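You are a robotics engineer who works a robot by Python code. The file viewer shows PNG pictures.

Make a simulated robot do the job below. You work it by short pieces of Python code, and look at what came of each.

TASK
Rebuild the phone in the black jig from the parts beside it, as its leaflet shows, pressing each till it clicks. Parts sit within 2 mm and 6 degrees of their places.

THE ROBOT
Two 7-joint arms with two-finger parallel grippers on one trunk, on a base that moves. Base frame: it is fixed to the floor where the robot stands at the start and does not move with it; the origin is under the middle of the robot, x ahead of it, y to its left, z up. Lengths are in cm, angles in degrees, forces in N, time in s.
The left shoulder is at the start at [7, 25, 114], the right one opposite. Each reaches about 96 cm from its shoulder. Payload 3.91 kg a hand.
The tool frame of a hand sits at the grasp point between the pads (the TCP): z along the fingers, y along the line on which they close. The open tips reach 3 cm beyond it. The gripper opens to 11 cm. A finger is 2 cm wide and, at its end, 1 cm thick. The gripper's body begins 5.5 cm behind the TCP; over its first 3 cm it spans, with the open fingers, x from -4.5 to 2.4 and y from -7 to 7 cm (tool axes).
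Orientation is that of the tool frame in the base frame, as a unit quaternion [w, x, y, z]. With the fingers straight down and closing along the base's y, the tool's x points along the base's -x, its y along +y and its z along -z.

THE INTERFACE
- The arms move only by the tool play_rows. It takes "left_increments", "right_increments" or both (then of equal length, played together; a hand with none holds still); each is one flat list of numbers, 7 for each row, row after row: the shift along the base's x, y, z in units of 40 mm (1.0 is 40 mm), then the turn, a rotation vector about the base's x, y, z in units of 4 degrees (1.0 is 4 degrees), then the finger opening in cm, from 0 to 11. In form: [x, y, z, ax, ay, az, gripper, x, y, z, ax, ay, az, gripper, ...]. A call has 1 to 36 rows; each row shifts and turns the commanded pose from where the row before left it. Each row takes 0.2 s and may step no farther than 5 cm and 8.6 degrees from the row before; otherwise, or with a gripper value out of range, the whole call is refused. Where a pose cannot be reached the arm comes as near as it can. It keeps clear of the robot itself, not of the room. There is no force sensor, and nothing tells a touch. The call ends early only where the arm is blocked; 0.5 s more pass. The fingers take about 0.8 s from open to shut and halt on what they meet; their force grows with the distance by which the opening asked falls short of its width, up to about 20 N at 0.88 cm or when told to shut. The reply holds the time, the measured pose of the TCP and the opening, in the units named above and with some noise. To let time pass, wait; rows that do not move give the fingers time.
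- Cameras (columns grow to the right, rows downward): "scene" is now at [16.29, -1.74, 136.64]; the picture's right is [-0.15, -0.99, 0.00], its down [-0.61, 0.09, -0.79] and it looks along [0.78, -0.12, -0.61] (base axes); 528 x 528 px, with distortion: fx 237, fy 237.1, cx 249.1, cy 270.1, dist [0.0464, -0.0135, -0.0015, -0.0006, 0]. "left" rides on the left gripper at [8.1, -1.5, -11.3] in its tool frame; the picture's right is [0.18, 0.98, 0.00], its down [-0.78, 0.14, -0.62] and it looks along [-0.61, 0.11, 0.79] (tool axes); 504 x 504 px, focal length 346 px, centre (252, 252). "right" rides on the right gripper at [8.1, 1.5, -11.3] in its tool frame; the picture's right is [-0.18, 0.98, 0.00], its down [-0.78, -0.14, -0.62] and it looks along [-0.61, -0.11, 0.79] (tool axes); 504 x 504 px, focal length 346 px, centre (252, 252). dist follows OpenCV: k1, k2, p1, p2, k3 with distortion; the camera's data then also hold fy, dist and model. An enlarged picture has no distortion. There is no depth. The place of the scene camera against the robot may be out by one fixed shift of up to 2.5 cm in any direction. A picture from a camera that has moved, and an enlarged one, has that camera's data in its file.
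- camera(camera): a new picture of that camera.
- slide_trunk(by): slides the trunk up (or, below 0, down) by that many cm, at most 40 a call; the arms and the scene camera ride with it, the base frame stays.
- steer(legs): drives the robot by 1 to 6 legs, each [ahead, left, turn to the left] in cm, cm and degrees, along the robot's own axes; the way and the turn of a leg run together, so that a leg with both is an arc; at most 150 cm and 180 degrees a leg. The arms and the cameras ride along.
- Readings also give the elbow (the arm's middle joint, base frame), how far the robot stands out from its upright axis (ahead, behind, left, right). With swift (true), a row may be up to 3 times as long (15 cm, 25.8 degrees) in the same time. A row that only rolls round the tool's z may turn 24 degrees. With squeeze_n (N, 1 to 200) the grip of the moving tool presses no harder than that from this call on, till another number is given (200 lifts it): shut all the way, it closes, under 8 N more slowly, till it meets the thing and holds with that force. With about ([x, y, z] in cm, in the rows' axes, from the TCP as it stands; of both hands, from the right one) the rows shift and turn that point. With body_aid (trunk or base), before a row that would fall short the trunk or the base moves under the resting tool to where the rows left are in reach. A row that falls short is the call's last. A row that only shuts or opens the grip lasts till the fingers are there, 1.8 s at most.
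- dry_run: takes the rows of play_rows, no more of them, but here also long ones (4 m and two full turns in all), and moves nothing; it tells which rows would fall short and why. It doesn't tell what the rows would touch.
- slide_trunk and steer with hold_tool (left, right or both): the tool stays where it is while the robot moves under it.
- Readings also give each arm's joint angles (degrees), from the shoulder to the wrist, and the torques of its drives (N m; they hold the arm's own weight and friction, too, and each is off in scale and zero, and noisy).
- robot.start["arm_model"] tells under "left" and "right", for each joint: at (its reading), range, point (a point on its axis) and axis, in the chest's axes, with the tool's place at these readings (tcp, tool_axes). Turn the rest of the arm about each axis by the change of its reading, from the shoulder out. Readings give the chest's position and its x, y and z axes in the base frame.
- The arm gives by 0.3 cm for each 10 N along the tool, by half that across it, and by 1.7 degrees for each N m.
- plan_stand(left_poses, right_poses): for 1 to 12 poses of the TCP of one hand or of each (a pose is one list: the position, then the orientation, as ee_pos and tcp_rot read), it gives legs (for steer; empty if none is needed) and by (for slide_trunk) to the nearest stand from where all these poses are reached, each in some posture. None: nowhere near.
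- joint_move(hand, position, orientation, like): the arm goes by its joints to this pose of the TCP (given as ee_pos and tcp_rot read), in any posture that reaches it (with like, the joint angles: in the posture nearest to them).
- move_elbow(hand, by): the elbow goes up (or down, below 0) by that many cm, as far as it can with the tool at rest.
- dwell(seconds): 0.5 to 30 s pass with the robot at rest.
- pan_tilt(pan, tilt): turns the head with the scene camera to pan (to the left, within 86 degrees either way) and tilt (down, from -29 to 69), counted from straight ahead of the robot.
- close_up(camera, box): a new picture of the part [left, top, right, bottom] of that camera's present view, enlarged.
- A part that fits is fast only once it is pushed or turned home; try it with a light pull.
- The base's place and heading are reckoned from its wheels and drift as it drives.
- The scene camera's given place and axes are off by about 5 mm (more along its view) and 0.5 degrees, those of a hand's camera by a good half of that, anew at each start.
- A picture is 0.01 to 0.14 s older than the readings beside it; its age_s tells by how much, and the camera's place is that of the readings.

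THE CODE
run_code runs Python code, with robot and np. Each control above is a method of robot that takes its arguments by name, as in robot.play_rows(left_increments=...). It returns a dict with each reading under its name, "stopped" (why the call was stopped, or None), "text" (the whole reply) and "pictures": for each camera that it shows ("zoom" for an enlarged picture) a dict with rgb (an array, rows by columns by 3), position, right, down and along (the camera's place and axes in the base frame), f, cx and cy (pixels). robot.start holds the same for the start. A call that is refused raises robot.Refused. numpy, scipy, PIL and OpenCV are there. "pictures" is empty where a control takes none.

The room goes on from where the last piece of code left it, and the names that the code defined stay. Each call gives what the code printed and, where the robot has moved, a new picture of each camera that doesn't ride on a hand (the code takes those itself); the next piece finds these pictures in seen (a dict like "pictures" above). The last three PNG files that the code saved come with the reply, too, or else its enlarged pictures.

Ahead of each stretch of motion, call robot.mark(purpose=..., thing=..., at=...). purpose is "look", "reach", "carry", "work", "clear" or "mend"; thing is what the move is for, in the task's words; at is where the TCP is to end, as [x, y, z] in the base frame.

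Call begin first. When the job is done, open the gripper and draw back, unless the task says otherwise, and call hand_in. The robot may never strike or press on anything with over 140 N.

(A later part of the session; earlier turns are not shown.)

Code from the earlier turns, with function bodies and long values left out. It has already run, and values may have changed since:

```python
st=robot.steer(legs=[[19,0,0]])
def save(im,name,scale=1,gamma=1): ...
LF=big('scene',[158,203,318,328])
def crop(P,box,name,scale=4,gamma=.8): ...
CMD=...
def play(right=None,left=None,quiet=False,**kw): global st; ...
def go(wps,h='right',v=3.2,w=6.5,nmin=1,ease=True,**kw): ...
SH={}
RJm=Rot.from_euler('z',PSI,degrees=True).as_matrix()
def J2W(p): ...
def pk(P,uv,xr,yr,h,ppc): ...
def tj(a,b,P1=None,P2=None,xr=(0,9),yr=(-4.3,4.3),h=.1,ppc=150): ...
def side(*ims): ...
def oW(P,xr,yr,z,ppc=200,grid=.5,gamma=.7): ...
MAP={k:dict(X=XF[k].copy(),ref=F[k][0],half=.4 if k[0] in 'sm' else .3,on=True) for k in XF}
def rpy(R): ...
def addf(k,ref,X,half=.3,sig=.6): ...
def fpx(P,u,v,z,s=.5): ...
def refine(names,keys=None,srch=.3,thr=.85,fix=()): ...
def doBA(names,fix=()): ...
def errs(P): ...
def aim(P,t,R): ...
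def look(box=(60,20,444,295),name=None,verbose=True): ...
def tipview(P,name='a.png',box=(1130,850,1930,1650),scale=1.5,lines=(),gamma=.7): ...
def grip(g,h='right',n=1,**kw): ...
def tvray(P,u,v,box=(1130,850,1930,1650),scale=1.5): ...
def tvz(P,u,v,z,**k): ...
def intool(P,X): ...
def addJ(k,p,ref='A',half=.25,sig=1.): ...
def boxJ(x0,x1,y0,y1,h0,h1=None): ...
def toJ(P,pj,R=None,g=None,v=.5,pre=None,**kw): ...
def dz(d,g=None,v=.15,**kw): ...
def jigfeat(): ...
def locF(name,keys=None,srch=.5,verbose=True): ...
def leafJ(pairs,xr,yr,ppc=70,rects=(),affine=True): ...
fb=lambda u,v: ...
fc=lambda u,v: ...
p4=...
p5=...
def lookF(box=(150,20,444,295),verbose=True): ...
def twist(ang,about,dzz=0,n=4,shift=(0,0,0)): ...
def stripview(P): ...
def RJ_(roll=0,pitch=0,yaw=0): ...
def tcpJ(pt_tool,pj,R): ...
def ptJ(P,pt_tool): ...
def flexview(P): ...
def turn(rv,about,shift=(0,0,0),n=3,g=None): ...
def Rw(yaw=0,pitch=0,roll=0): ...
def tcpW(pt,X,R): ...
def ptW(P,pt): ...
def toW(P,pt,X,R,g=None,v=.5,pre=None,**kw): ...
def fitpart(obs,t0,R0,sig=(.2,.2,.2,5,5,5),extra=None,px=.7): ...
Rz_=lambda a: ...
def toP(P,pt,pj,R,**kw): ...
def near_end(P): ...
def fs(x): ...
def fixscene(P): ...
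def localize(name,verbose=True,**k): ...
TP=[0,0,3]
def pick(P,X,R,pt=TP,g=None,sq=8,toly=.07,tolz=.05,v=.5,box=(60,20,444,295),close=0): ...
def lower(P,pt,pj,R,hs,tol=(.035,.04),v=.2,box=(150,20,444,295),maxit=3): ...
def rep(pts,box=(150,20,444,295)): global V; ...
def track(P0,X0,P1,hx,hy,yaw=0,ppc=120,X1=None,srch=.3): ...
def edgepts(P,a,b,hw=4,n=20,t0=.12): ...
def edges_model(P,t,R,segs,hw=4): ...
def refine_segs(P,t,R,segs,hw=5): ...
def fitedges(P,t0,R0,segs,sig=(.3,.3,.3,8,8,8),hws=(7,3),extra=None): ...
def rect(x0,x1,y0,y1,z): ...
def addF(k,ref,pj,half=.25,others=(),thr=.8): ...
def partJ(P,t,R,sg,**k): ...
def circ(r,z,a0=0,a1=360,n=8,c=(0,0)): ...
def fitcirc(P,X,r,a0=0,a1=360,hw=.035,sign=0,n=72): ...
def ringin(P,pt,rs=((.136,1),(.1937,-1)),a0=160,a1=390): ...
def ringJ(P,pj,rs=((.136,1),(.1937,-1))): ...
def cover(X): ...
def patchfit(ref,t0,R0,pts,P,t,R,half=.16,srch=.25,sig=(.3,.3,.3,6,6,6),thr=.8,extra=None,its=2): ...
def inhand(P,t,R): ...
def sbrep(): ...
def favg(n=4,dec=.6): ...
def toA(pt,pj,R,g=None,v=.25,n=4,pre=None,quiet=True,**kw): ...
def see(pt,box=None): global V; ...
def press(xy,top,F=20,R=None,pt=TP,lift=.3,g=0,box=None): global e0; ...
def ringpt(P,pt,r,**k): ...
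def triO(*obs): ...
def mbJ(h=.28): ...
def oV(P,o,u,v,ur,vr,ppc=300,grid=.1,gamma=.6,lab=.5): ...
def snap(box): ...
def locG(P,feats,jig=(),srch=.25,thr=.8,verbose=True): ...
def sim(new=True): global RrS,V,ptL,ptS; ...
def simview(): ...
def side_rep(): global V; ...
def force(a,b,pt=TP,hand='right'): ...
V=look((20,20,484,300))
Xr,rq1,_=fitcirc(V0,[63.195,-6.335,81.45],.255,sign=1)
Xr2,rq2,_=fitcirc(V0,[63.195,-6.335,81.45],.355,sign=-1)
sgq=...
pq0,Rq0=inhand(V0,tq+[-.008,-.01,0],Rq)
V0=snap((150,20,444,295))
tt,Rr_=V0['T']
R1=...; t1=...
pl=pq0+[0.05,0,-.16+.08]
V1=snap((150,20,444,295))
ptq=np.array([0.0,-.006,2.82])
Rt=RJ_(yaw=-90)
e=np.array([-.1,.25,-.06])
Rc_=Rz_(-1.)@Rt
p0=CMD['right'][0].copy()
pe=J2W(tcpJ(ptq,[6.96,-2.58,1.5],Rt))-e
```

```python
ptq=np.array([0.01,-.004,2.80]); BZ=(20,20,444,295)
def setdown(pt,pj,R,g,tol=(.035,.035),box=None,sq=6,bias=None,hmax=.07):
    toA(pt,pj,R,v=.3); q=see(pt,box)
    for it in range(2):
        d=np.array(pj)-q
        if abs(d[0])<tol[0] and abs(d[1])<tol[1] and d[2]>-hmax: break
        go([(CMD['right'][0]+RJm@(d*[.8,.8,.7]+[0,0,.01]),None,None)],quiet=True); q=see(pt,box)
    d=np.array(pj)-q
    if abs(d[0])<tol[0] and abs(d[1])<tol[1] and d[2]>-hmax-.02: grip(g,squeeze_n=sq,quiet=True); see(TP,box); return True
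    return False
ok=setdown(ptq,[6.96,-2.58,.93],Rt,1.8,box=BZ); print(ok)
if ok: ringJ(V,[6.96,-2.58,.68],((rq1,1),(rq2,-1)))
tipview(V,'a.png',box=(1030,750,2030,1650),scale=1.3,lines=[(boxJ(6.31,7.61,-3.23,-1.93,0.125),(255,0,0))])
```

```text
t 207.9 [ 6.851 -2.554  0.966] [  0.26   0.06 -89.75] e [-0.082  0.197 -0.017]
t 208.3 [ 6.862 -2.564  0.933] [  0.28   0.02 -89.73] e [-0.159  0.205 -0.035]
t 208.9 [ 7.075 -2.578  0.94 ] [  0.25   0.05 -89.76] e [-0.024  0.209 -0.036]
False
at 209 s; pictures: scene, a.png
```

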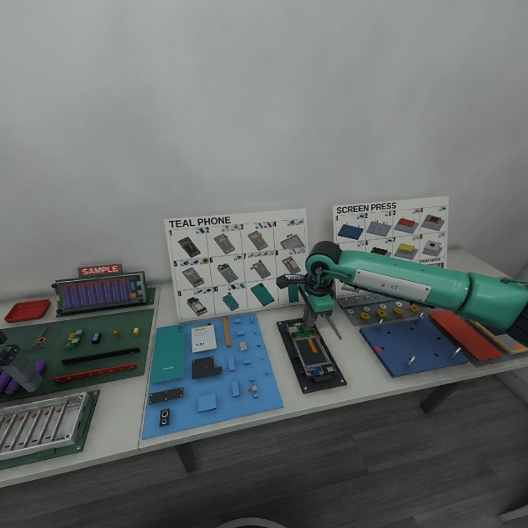

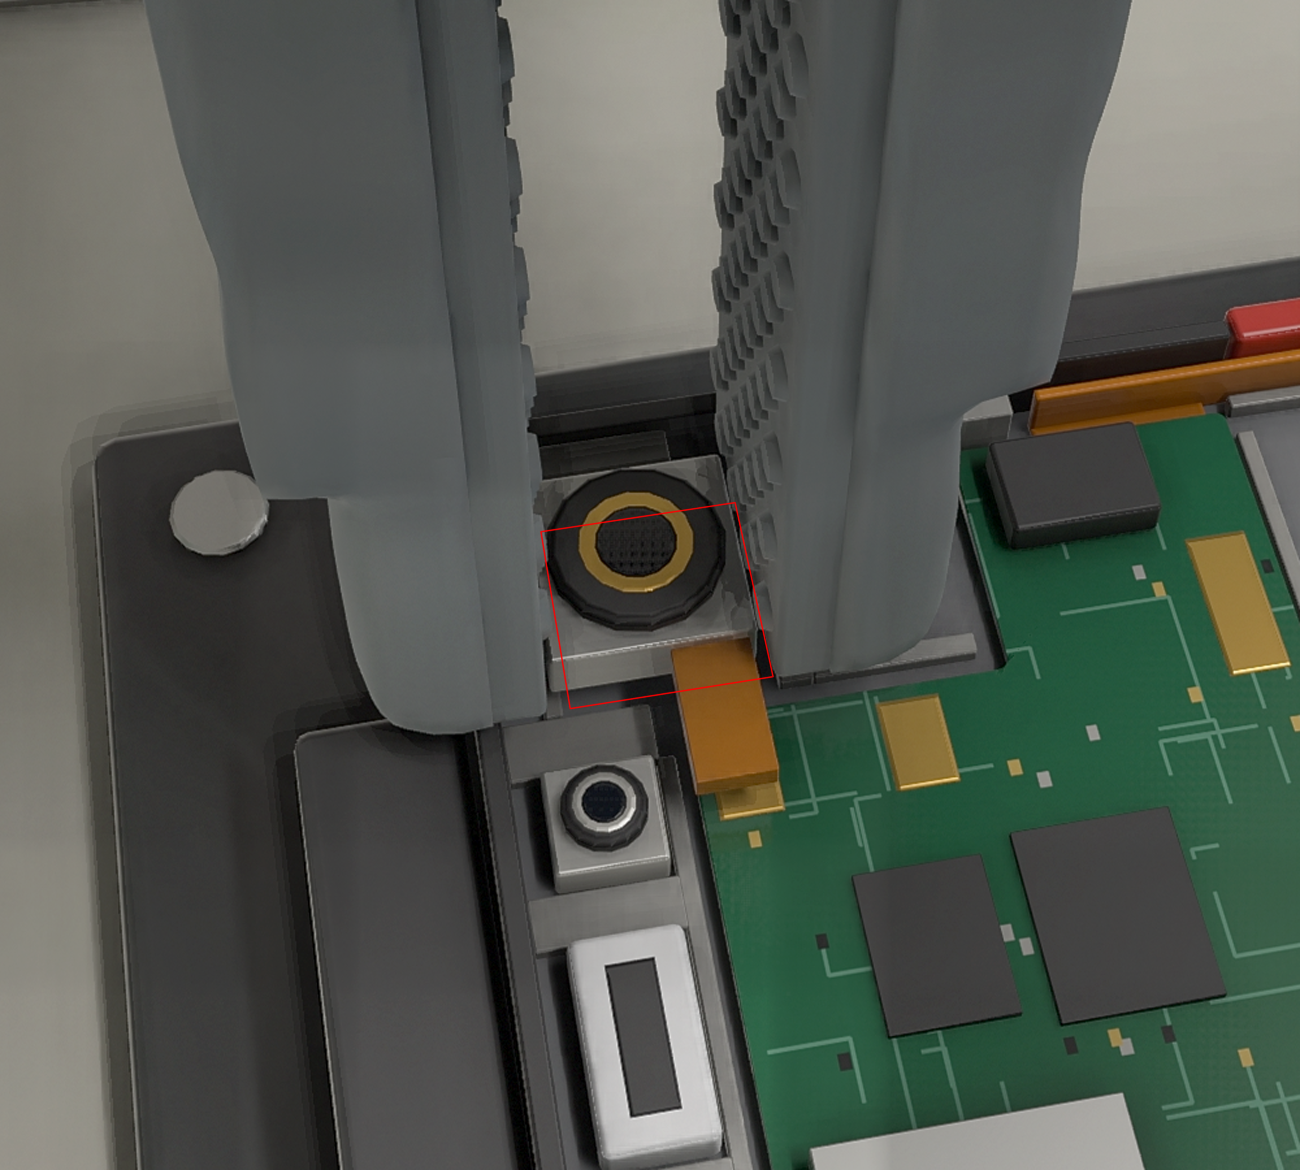

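```python
go([(CMD['right'][0]+RJm@np.array([-.07,0,-.015]),None,None)],quiet=True); q=see(ptq,BZ)
ok=abs(q[0]-6.96)<.04 and abs(q[1]+2.58)<.045
if ok:
    grip(1.8,squeeze_n=10,quiet=True); see(TP,BZ); ringJ(V,[6.96,-2.58,.68],((rq1,1),(rq2,-1)))
tipview(V,'a.png',box=(1030,750,2030,1650),scale=1.3,lines=[(boxJ(6.31,7.61,-3.23,-1.93,0.125),(255,0,0))])
```

```text
t 209.6 [ 7.001 -2.587  0.928] [  0.05   0.14 -89.7 ] e [-0.017  0.196 -0.033]
at 210 s; pictures: scene, a.png
```

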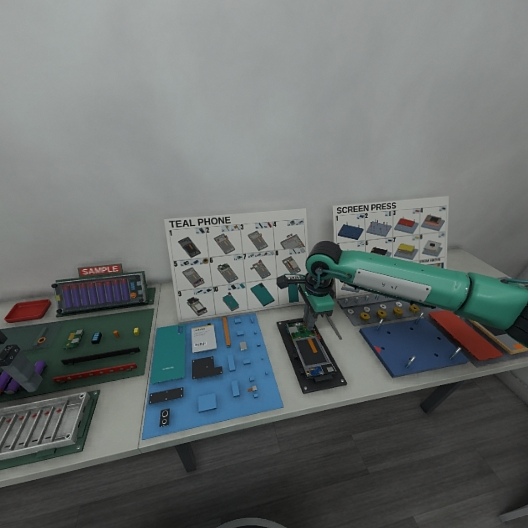

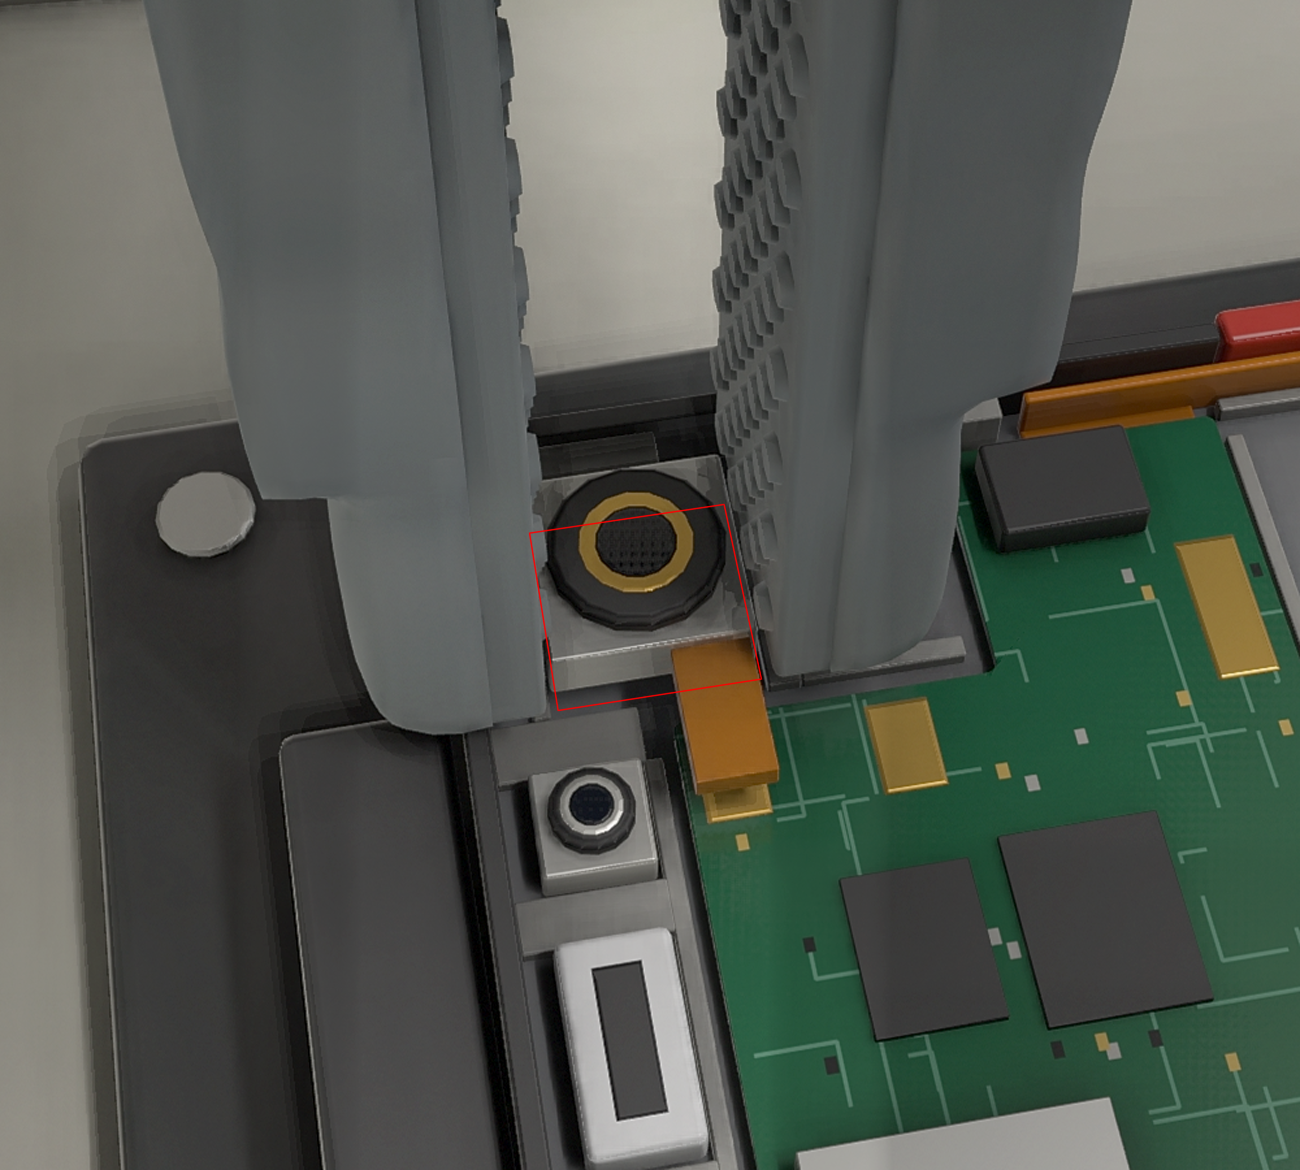

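```python
play(right=[(CMD['right'][0]+RJm@np.array([-.02,0,0]),CMD['right'][1],1.8)]*2,squeeze_n=10,quiet=True); see(TP,BZ); print(st['right_width']); ringJ(V,[6.96,-2.58,.68],((rq1,1),(rq2,-1)))
tipview(V,'a.png',box=(1030,750,2030,1650),scale=1.3,lines=[(boxJ(6.31,7.61,-3.23,-1.93,0.125),(255,0,0))])
```

```text
t 210.3 [ 6.889 -2.633  0.741] [ -0.13   0.14 -89.82] e [-0.102  0.155 -0.02 ]
1.77
ring [ 6.966 -2.605  0.68 ] [ 6.966 -2.602  0.685] 0.0013
ring [ 6.965 -2.604  0.68 ] [ 6.964 -2.615  0.661] 0.0019
at 210 s; pictures: scene, a.png
```

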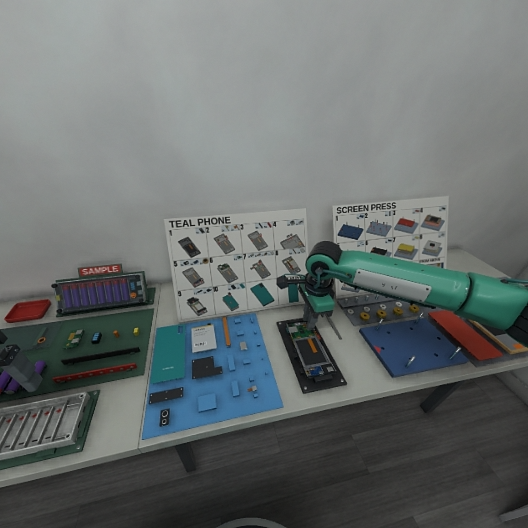

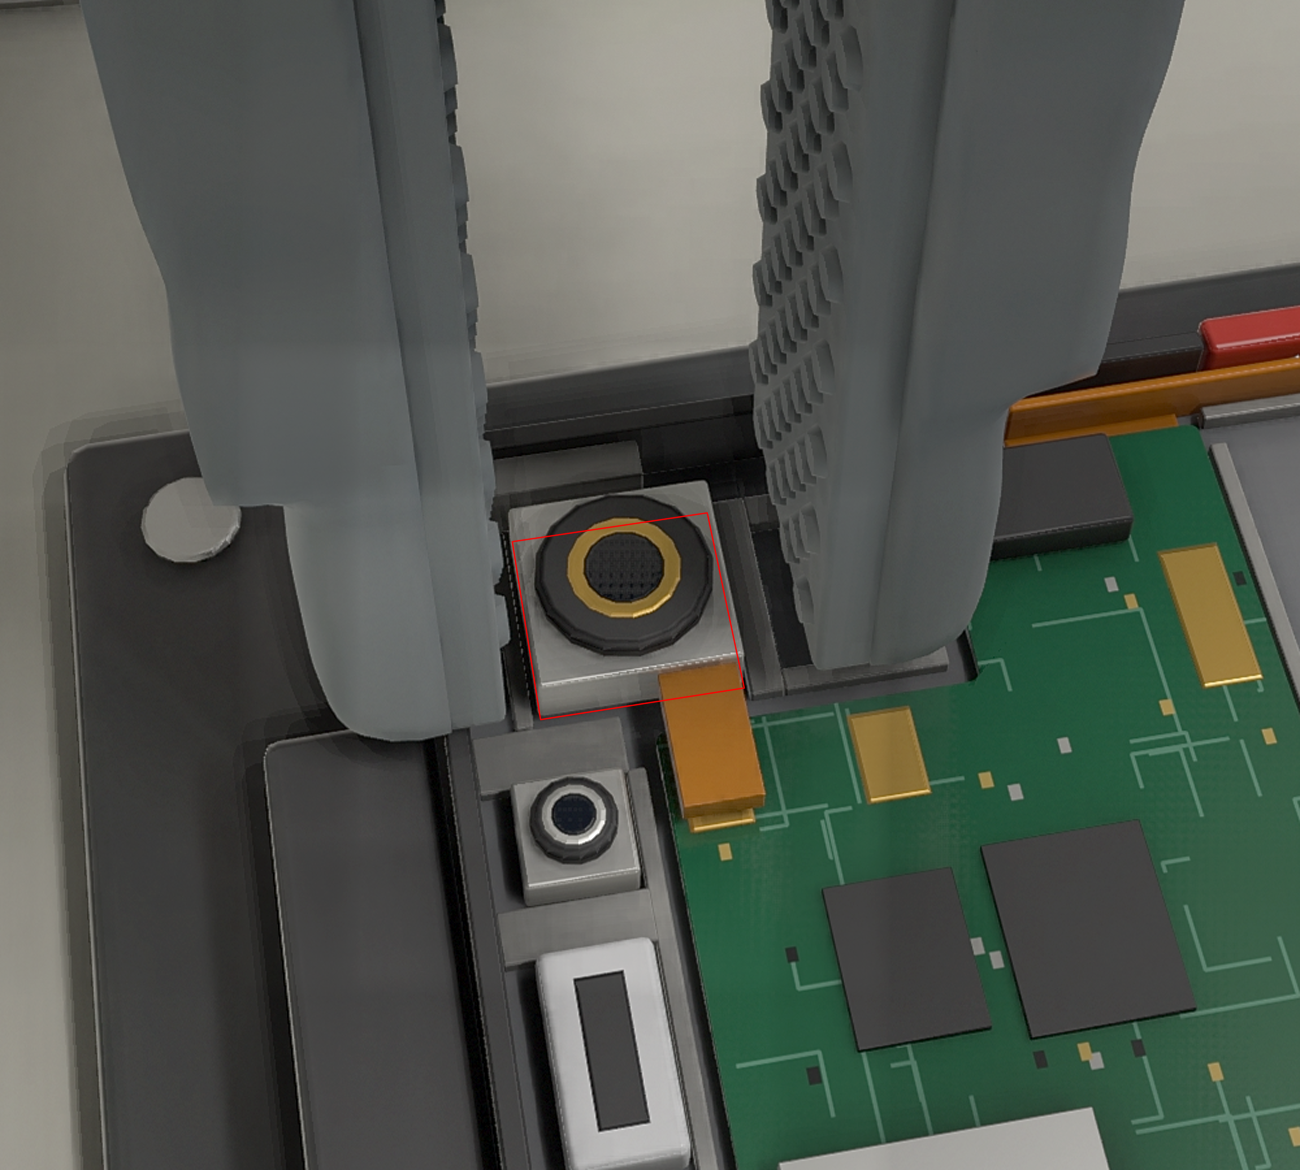

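```python
robot.mark(purpose='work',thing='main camera',at=J2W([6.85,-2.35,3.68]).round(2).tolist())
press([6.85,-2.35],.675,22,R=Rt,lift=.28,box=BZ); force(-2,-1)
tipview(V,'a.png',box=(1030,750,2030,1650),scale=1.1)
```

```text
212.7 F 19.0 [ 6.801 -2.336  0.7  ] [  0.04  -0.23 -90.36] [14.37, 3.15, 5.63, 1.68, -0.2, -0.31, 0.0]
212.7 [-6.53  0.49 -4.58 -1.05 -0.22 -0.26 -0.01] F [-1.3 -0.3 13.5] res [-0.22  0.61  0.15  0.31 -0.02 -0.04 -0.01]
at 213 s; pictures: scene, a.png
```

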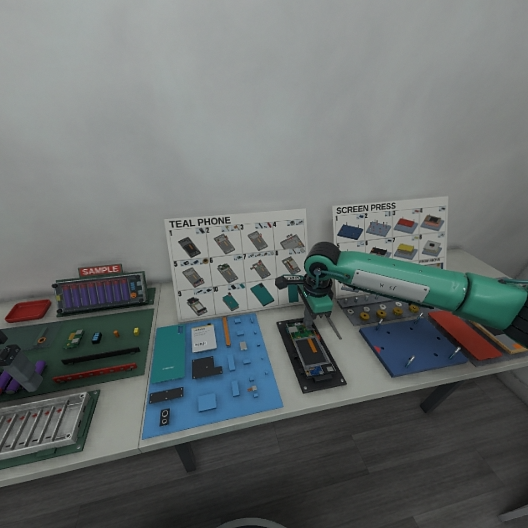

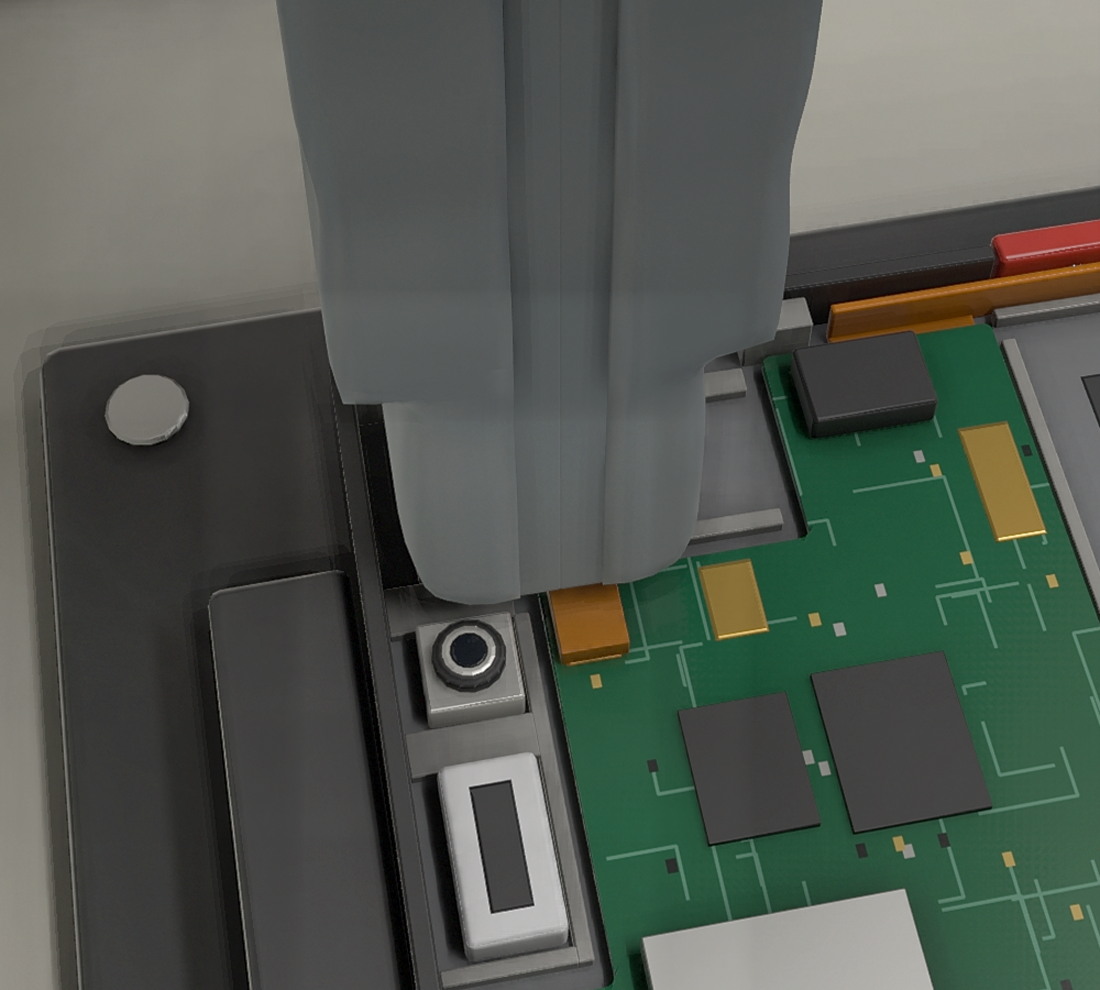

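```python
crop(LF,(700,265,900,445),'a.png',6)
c=np.array([72.15,-5.45,81.08]); print(cover(c)[:12])
save(side(oW(SH['v69'],(70.5,73.8),(-6.8,-4.1),81.08,240,.25),oW(SH['v134'],(70.5,73.8),(-6.8,-4.1),81.08,240,.25)),'b.png')
print(p4,p5)
```

```text
[('v95', 15.4), ('v96', 15.4), ('v58', 15.7), ('v59', 15.9), ('v60', 15.9), ('v94', 16.3), ('v57', 16.7), ('v71', 17.9), ('v70', 18.0), ('v135', 18.3), ('v136', 18.3), ('v150', 18.6)]
[((3.21, -1.99), (838.5714285714286, 248.57142857142858)), ((4.98, -1.95), (826.5714285714286, 230.57142857142858)), ((6.27, -1.88), (817.1428571428571, 218.28571428571428)), ((6.27, -3.3), (835.7142857142858, 210.0)), ((6.58, -1.48), (810.2857142857142, 218.0)), ((6.58, 3.19), (750.8571428571429, 246.57142857142858)), ((7.58, 1.61), (764.2857142857142, 227.42857142857142))] [((2.31, -0.6), (204.0, 427.42857142857144)), ((2.31, -1.6), (211.71428571428572, 424.0)), ((-1.87, -1.6), (229.42857142857144, 448.2857142857143)), ((-1.87, -0.6), (221.71428571428572, 451.7142857142857)), ((2.31, 2.8), (176.85714285714286, 440.8571428571429)), ((2.31, -2.8), (221.14285714285714, 419.7142857142857)), ((6.58, 3.19), (155.71428571428572, 417.1428571428571)), ((6.27, -1.88), (195.14285714285714, 401.42857142857144))]
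at 213 s; pictures: a.png, b.png
```

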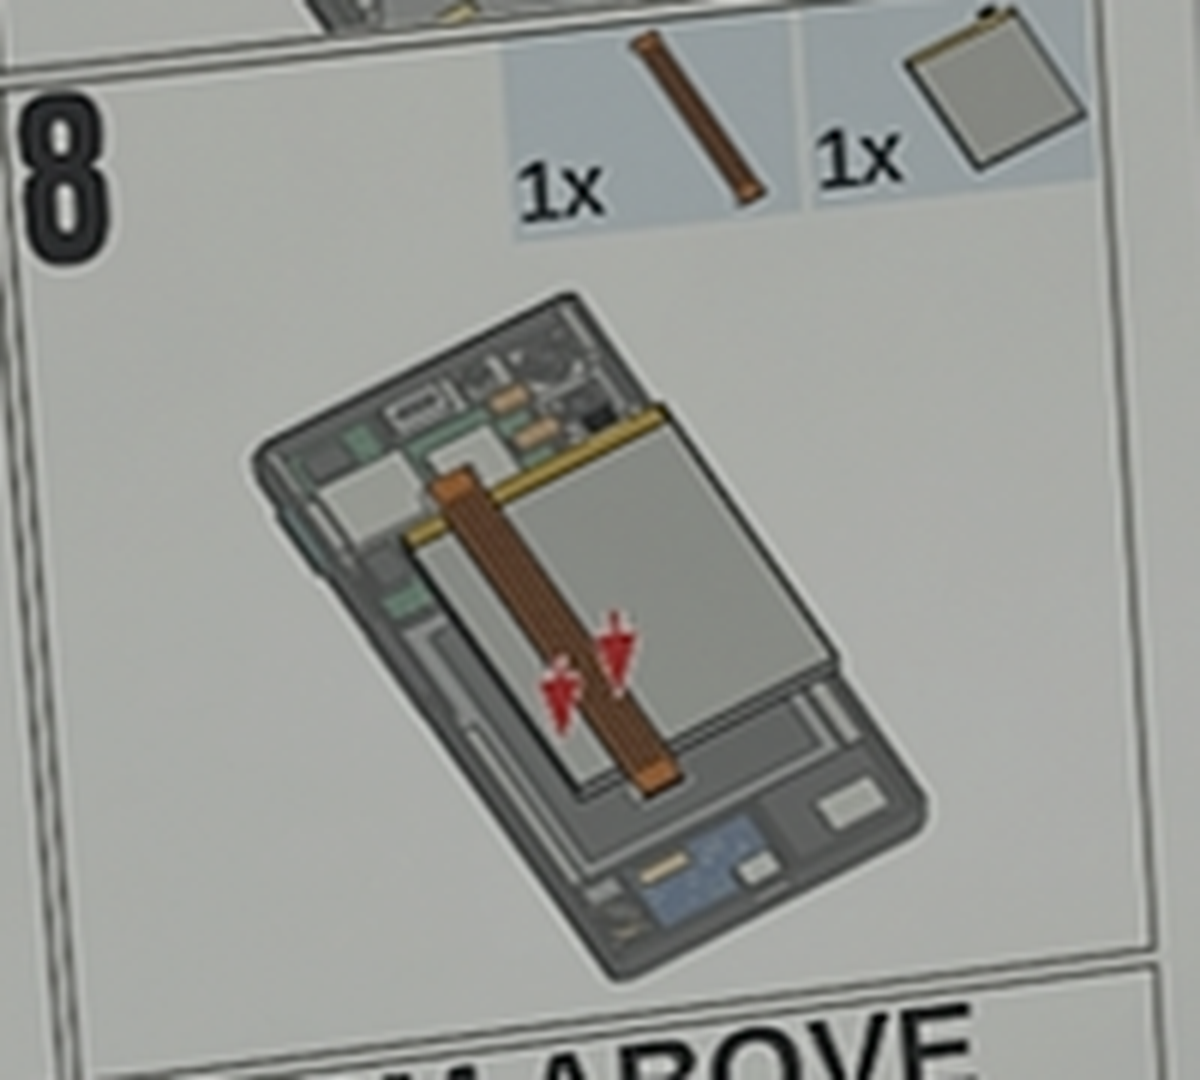

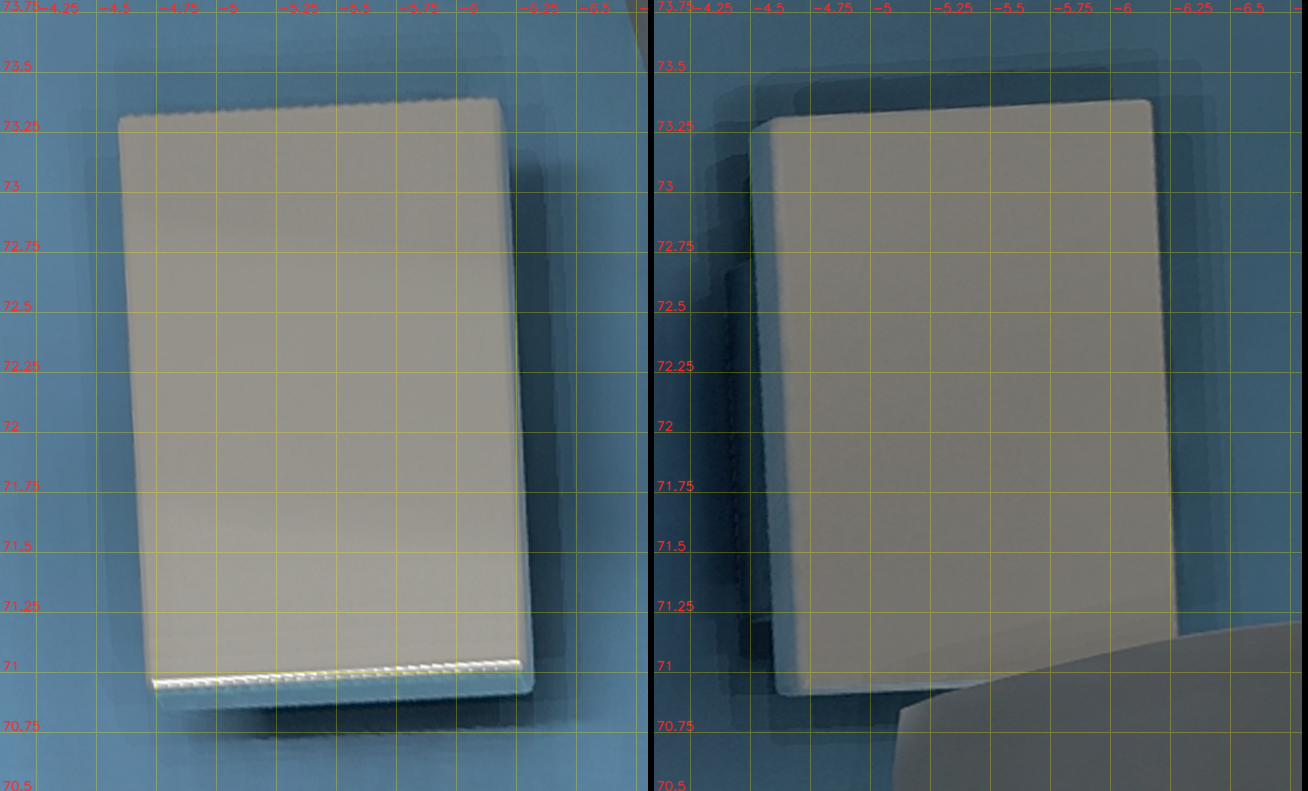

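```python
th=np.array([72.16,-5.44,81.08]); Rh=Rz_(2.8); Rg=Rw(-87.2)
robot.mark(purpose='reach',thing='shield',at=tcpW(TP,th,Rg).round(2).tolist())
p0=CMD['right'][0].copy()
pe=tcpW(TP,th+[0,0,1.2],Rg)-np.array([-.12,.11,-.07])
go([(p0+[0,0,1.8],None,None),(p0+[-.3,2.5,2.6],None,.8),(pe+[.3,-2,1.6],Rg,3.2),(pe,Rg,3.2)],quiet=True)
V=look((20,20,484,300)); print(ptW(V,TP)); Vh2=V
sgh=refine_segs(V,th,Rh,rect(-1.2,1.2,-.8,.8,0),hw=3); print(np.round(sgh,3).tolist())
save(V['rgb'][::-1,::-1],'b.png',.6,.7)
tipview(V,'a.png',scale=1.2,lines=[([th+Rh@a,th+Rh@b],(255,0,0)) for a,b in sgh])
```

```text
v161 n 2 res med 0.1 {} d prior [-0.02 -0.05 -0.03  0.01 -0.03  0.03] 
  T [72.118 -5.395 85.186] rpy [  0.05  -0.34 -87.1 ] | T-cmd [-0.162  0.155 -0.164] [-0.34 -0.07  0.1 ]
[72.122 -5.412 82.186]
[[[-1.2, -0.785, 0.0], [1.2, -0.781, 0.0]], [[1.181, -0.8, 0.0], [1.181, 0.8, 0.0]], [[1.2, 0.785, 0.0], [-1.2, 0.772, 0.0]], [[-1.216, 0.8, 0.0], [-1.213, -0.8, 0.0]]]
at 215 s; pictures: scene, b.png, a.png
```

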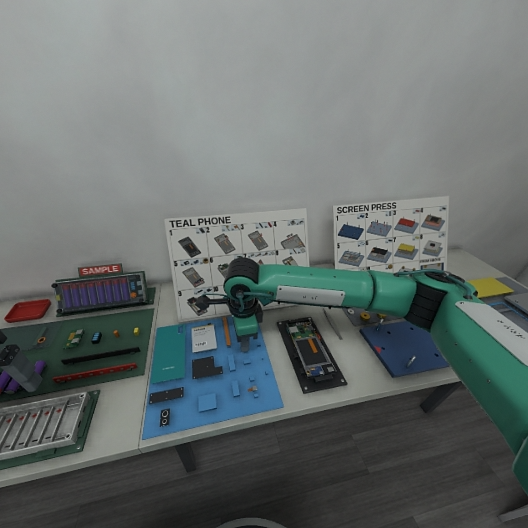

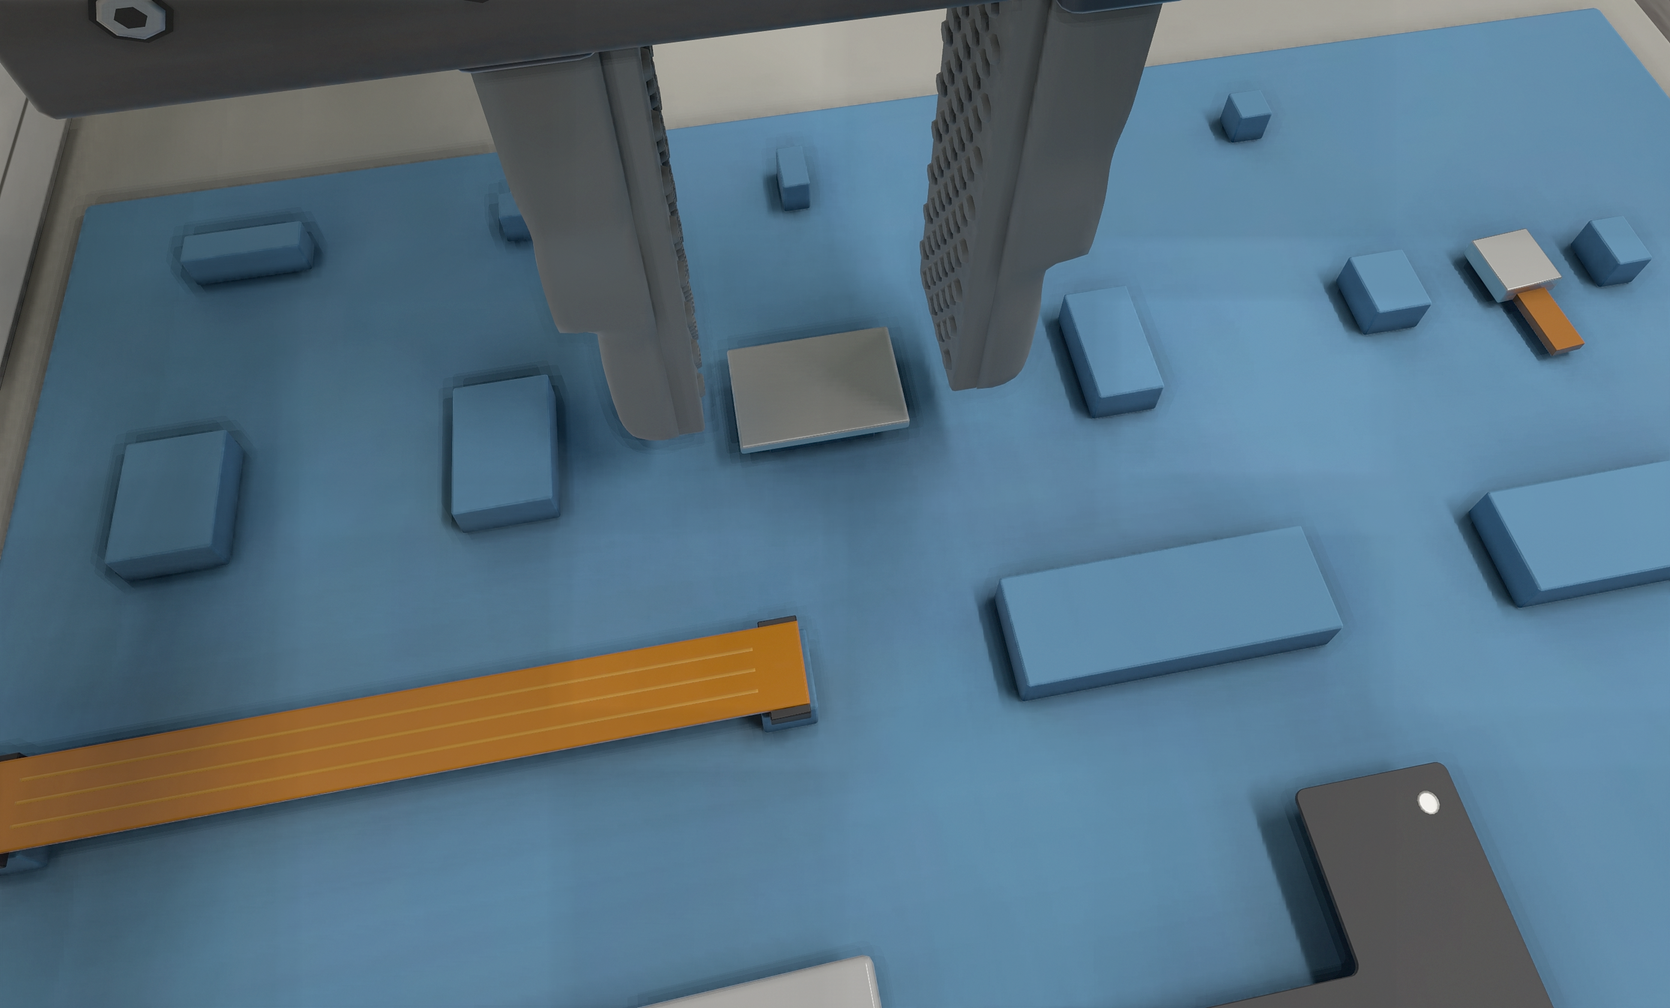

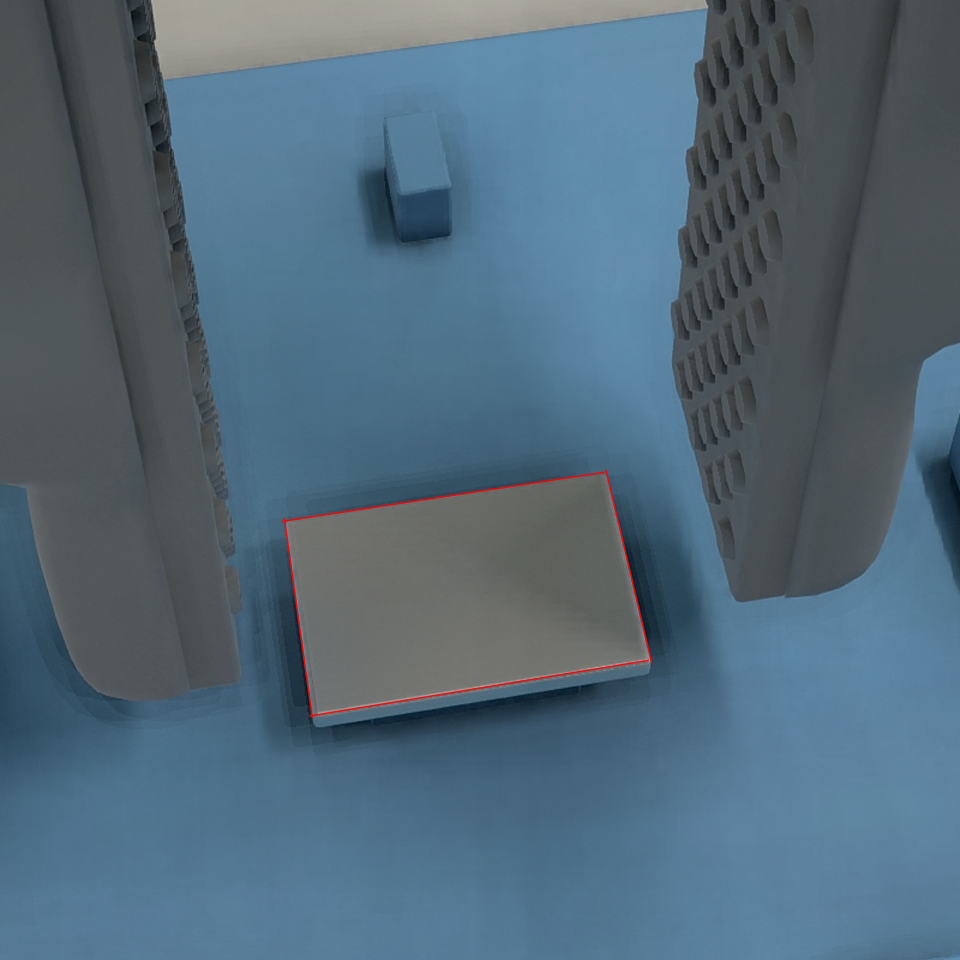

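```python
th=th+Rh@np.array([-.017,.015,0]); sgh=refine_segs(V,th,Rh,[((-1.1,-.8,0),(1.1,-.8,0)),((1.2,-.7,0),(1.2,.7,0)),((-1.1,.77,0),(1.1,.77,0)),((-1.2,-.7,0),(-1.2,.7,0))],hw=3)
for k,X,hf in[('cabN',(73.05,-1.55,81.19),.45),('cabL',(81.9,-1.15,81.19),.35),('stS',(67.7,-5.9,80.88),.9),('stB',(76.6,-5.2,80.88),1.)]: addf(k,V['name'],X,hf)
MAP['shA']['on']=MAP['shB']['on']=False
e,Re=errs(V); e=.55*e+.45*np.array([-.12,.11,-.07])
go([(tcpW(TP,th+[0,0,-.015],Rg)-e,Re.T@Rg,3.1)],v=.45,quiet=True); V0=look((20,20,484,300)); d=ptW(V0,TP)-th; print(d)
t1,R1=fitedges(V0,th,Rh,sgh,hws=(5,3)); pth,Rrh=inhand(V0,t1,R1)
if abs(pth[1])<.09 and 2.92<pth[2]<3.02:
    grip(0,squeeze_n=6); V1=snap((150,20,444,295)); tt,Rr_=V1['T']
    t1,R1=fitedges(V1,tt+Rr_@(pth*[1,0,1]),Rr_@Rrh,[sgh[0],sgh[2],sgh[3]],hws=(6,3),sig=(.1,.1,.1,3,3,3)); inhand(V1,t1,R1)
    save(side(tipview(V0,None,scale=1),tipview(V1,None,scale=1,lines=[([t1+R1@a,t1+R1@b],(255,0,0)) for a,b in sgh])),'b.png')
else: tipview(V0,'b.png',scale=1)
```

```text
v162 n 4 res med 0.9 {'stS': 9.5} d prior [ 0.   -0.   -0.05 -0.12 -0.06  0.06] 
  T [72.093 -5.41  84.028] rpy [  0.06   0.07 -87.1 ] | T-cmd [-0.192  0.151 -0.159] [-0.27 -0.13  0.21]
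[-0.046  0.019 -0.052]
edges d [ 0.001 -0.002  0.003 -0.117  0.07  -0.002] sd [0.    0.003 0.006 0.087 0.156 0.07 ] res 0.16
in hand [-0.024  0.045  2.946] [-0.18  0.14 89.9 ]
right t 217.3 cmd [72.285 -5.561 84.187] err [-0.195  0.091 -0.127] rot [-0.26  0.02  0.06] w 2.4
edges d [-0.007  0.005  0.02   0.145 -2.049  0.046] sd [0.013 0.049 0.086 0.576 0.313 0.165] res 0.29
in hand [-0.019 -0.007  2.926] [-0.13 -1.91 89.94]
at 217 s; pictures: scene, b.png
```

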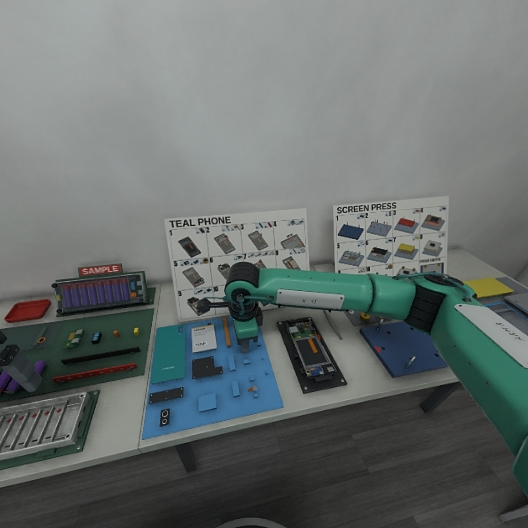

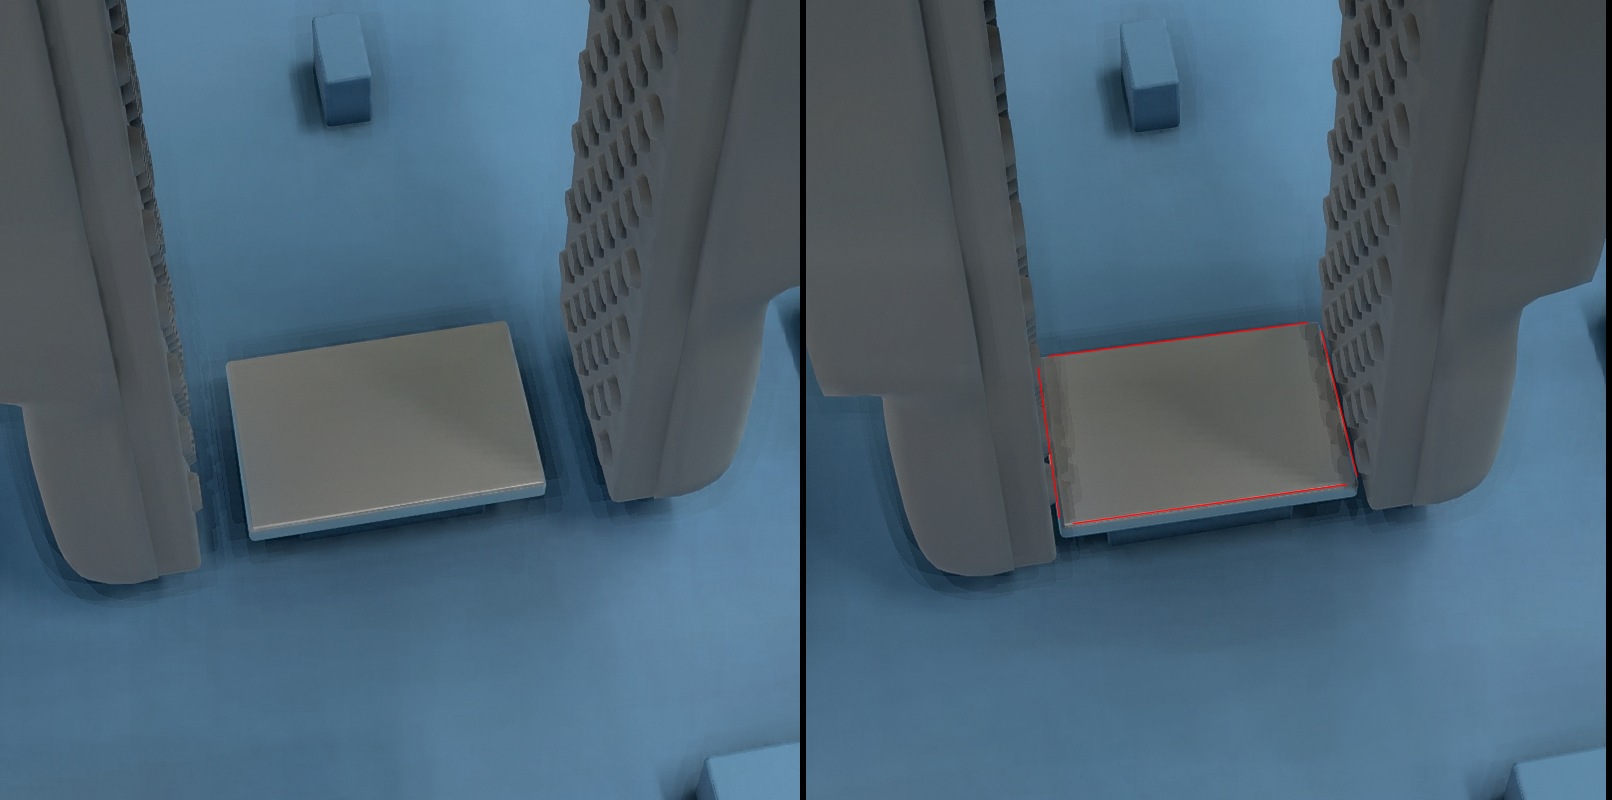

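```python
pth=np.array([-.02,-.007,2.925]); Rt=RJ_(yaw=-90)
robot.mark(purpose='carry',thing='shield',at=J2W(tcpJ(pth,[5.12,0,.68],Rt)).round(2).tolist())
e=np.array([-.1,.2,-.05]); Rc_=Rz_(-.9)@Rt
p0=CMD['right'][0].copy()
pe=J2W(tcpJ(pth,[5.12,0,1.3],Rt))-e
go([(p0+[0,0,1.5],None,None),(p0+[.2,-2.4,3],None,None),(pe+[-.2,1.7,1.2],Rc_,None),(pe,Rc_,None)],quiet=True)
q=see(pth,BZ)
toA(pth,[5.12,0,.69],Rt,v=.3); q=see(pth,BZ)
tipview(V,'a.png',box=(1030,750,2030,1650),scale=1.3,lines=[(boxJ(3.92,6.32,-.8,.8,0.14),(255,0,0))])
```

```text
t 219.3 [ 5.155 -0.056  1.357] [  0.04  -0.28 -90.24] e [-0.065  0.161  0.007]
t 220.4 [5.09  0.032 0.653] [  0.05   0.15 -89.73] e [-0.099  0.184 -0.03 ]
at 220 s; pictures: scene, a.png
```

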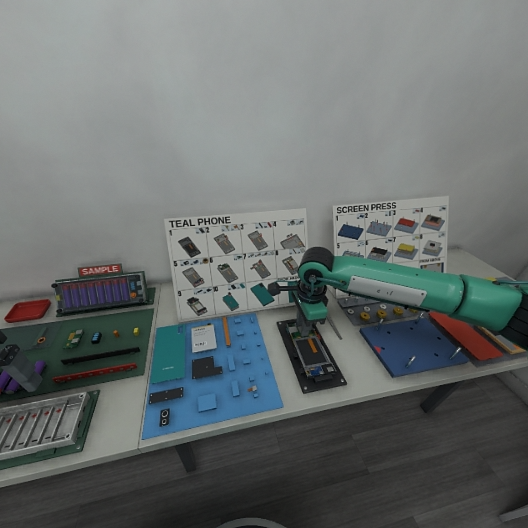

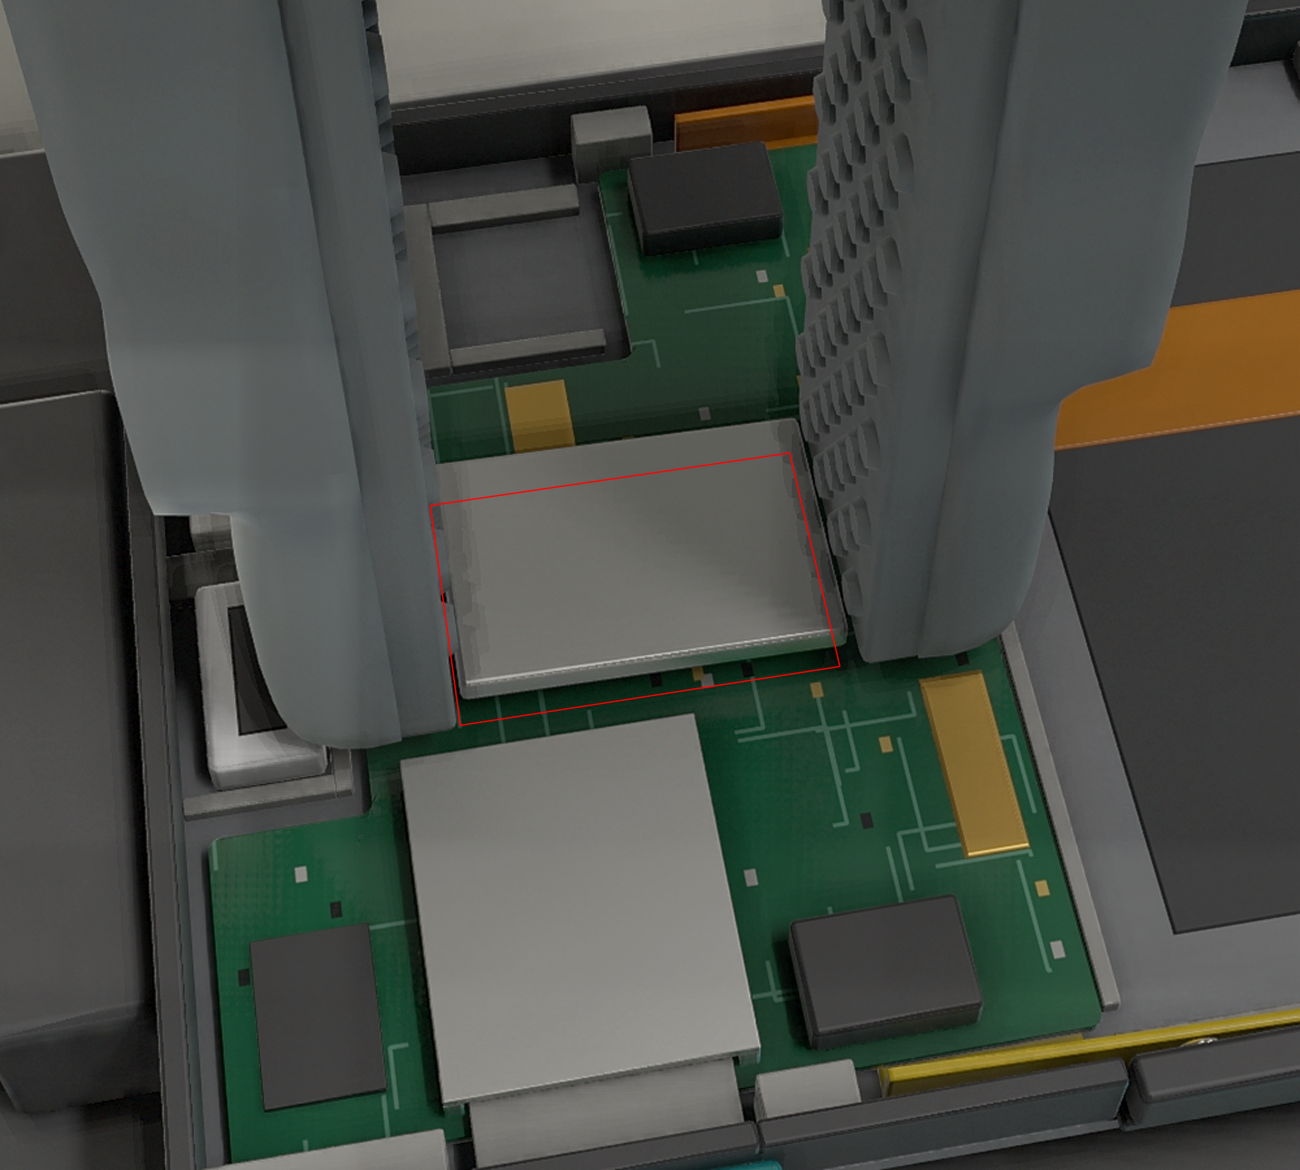

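```python
grip(2.85,squeeze_n=10,quiet=True); see(TP,BZ)
t1,R1=partJ(V,J2W([5.1,.02,.45]),RJm,sgh,hws=(10,5,3))
tipview(V,'a.png',box=(1030,750,2030,1650),scale=1.3,lines=[([t1+R1@a,t1+R1@b],(255,0,0)) for a,b in sgh])
```

```text
t 221.0 [5.064 0.026 0.593] [ -0.01   0.14 -89.73] e [-0.127  0.156 -0.015]
edges d [-0.016  0.002  0.065 -0.026 -0.121 -0.764] sd [0.    0.003 0.006 0.089 0.164 0.07 ] res 0.26
part J [5.084 0.023 0.515] [-0.  -0.1 -0.8]
at 221 s; pictures: scene, a.png
```

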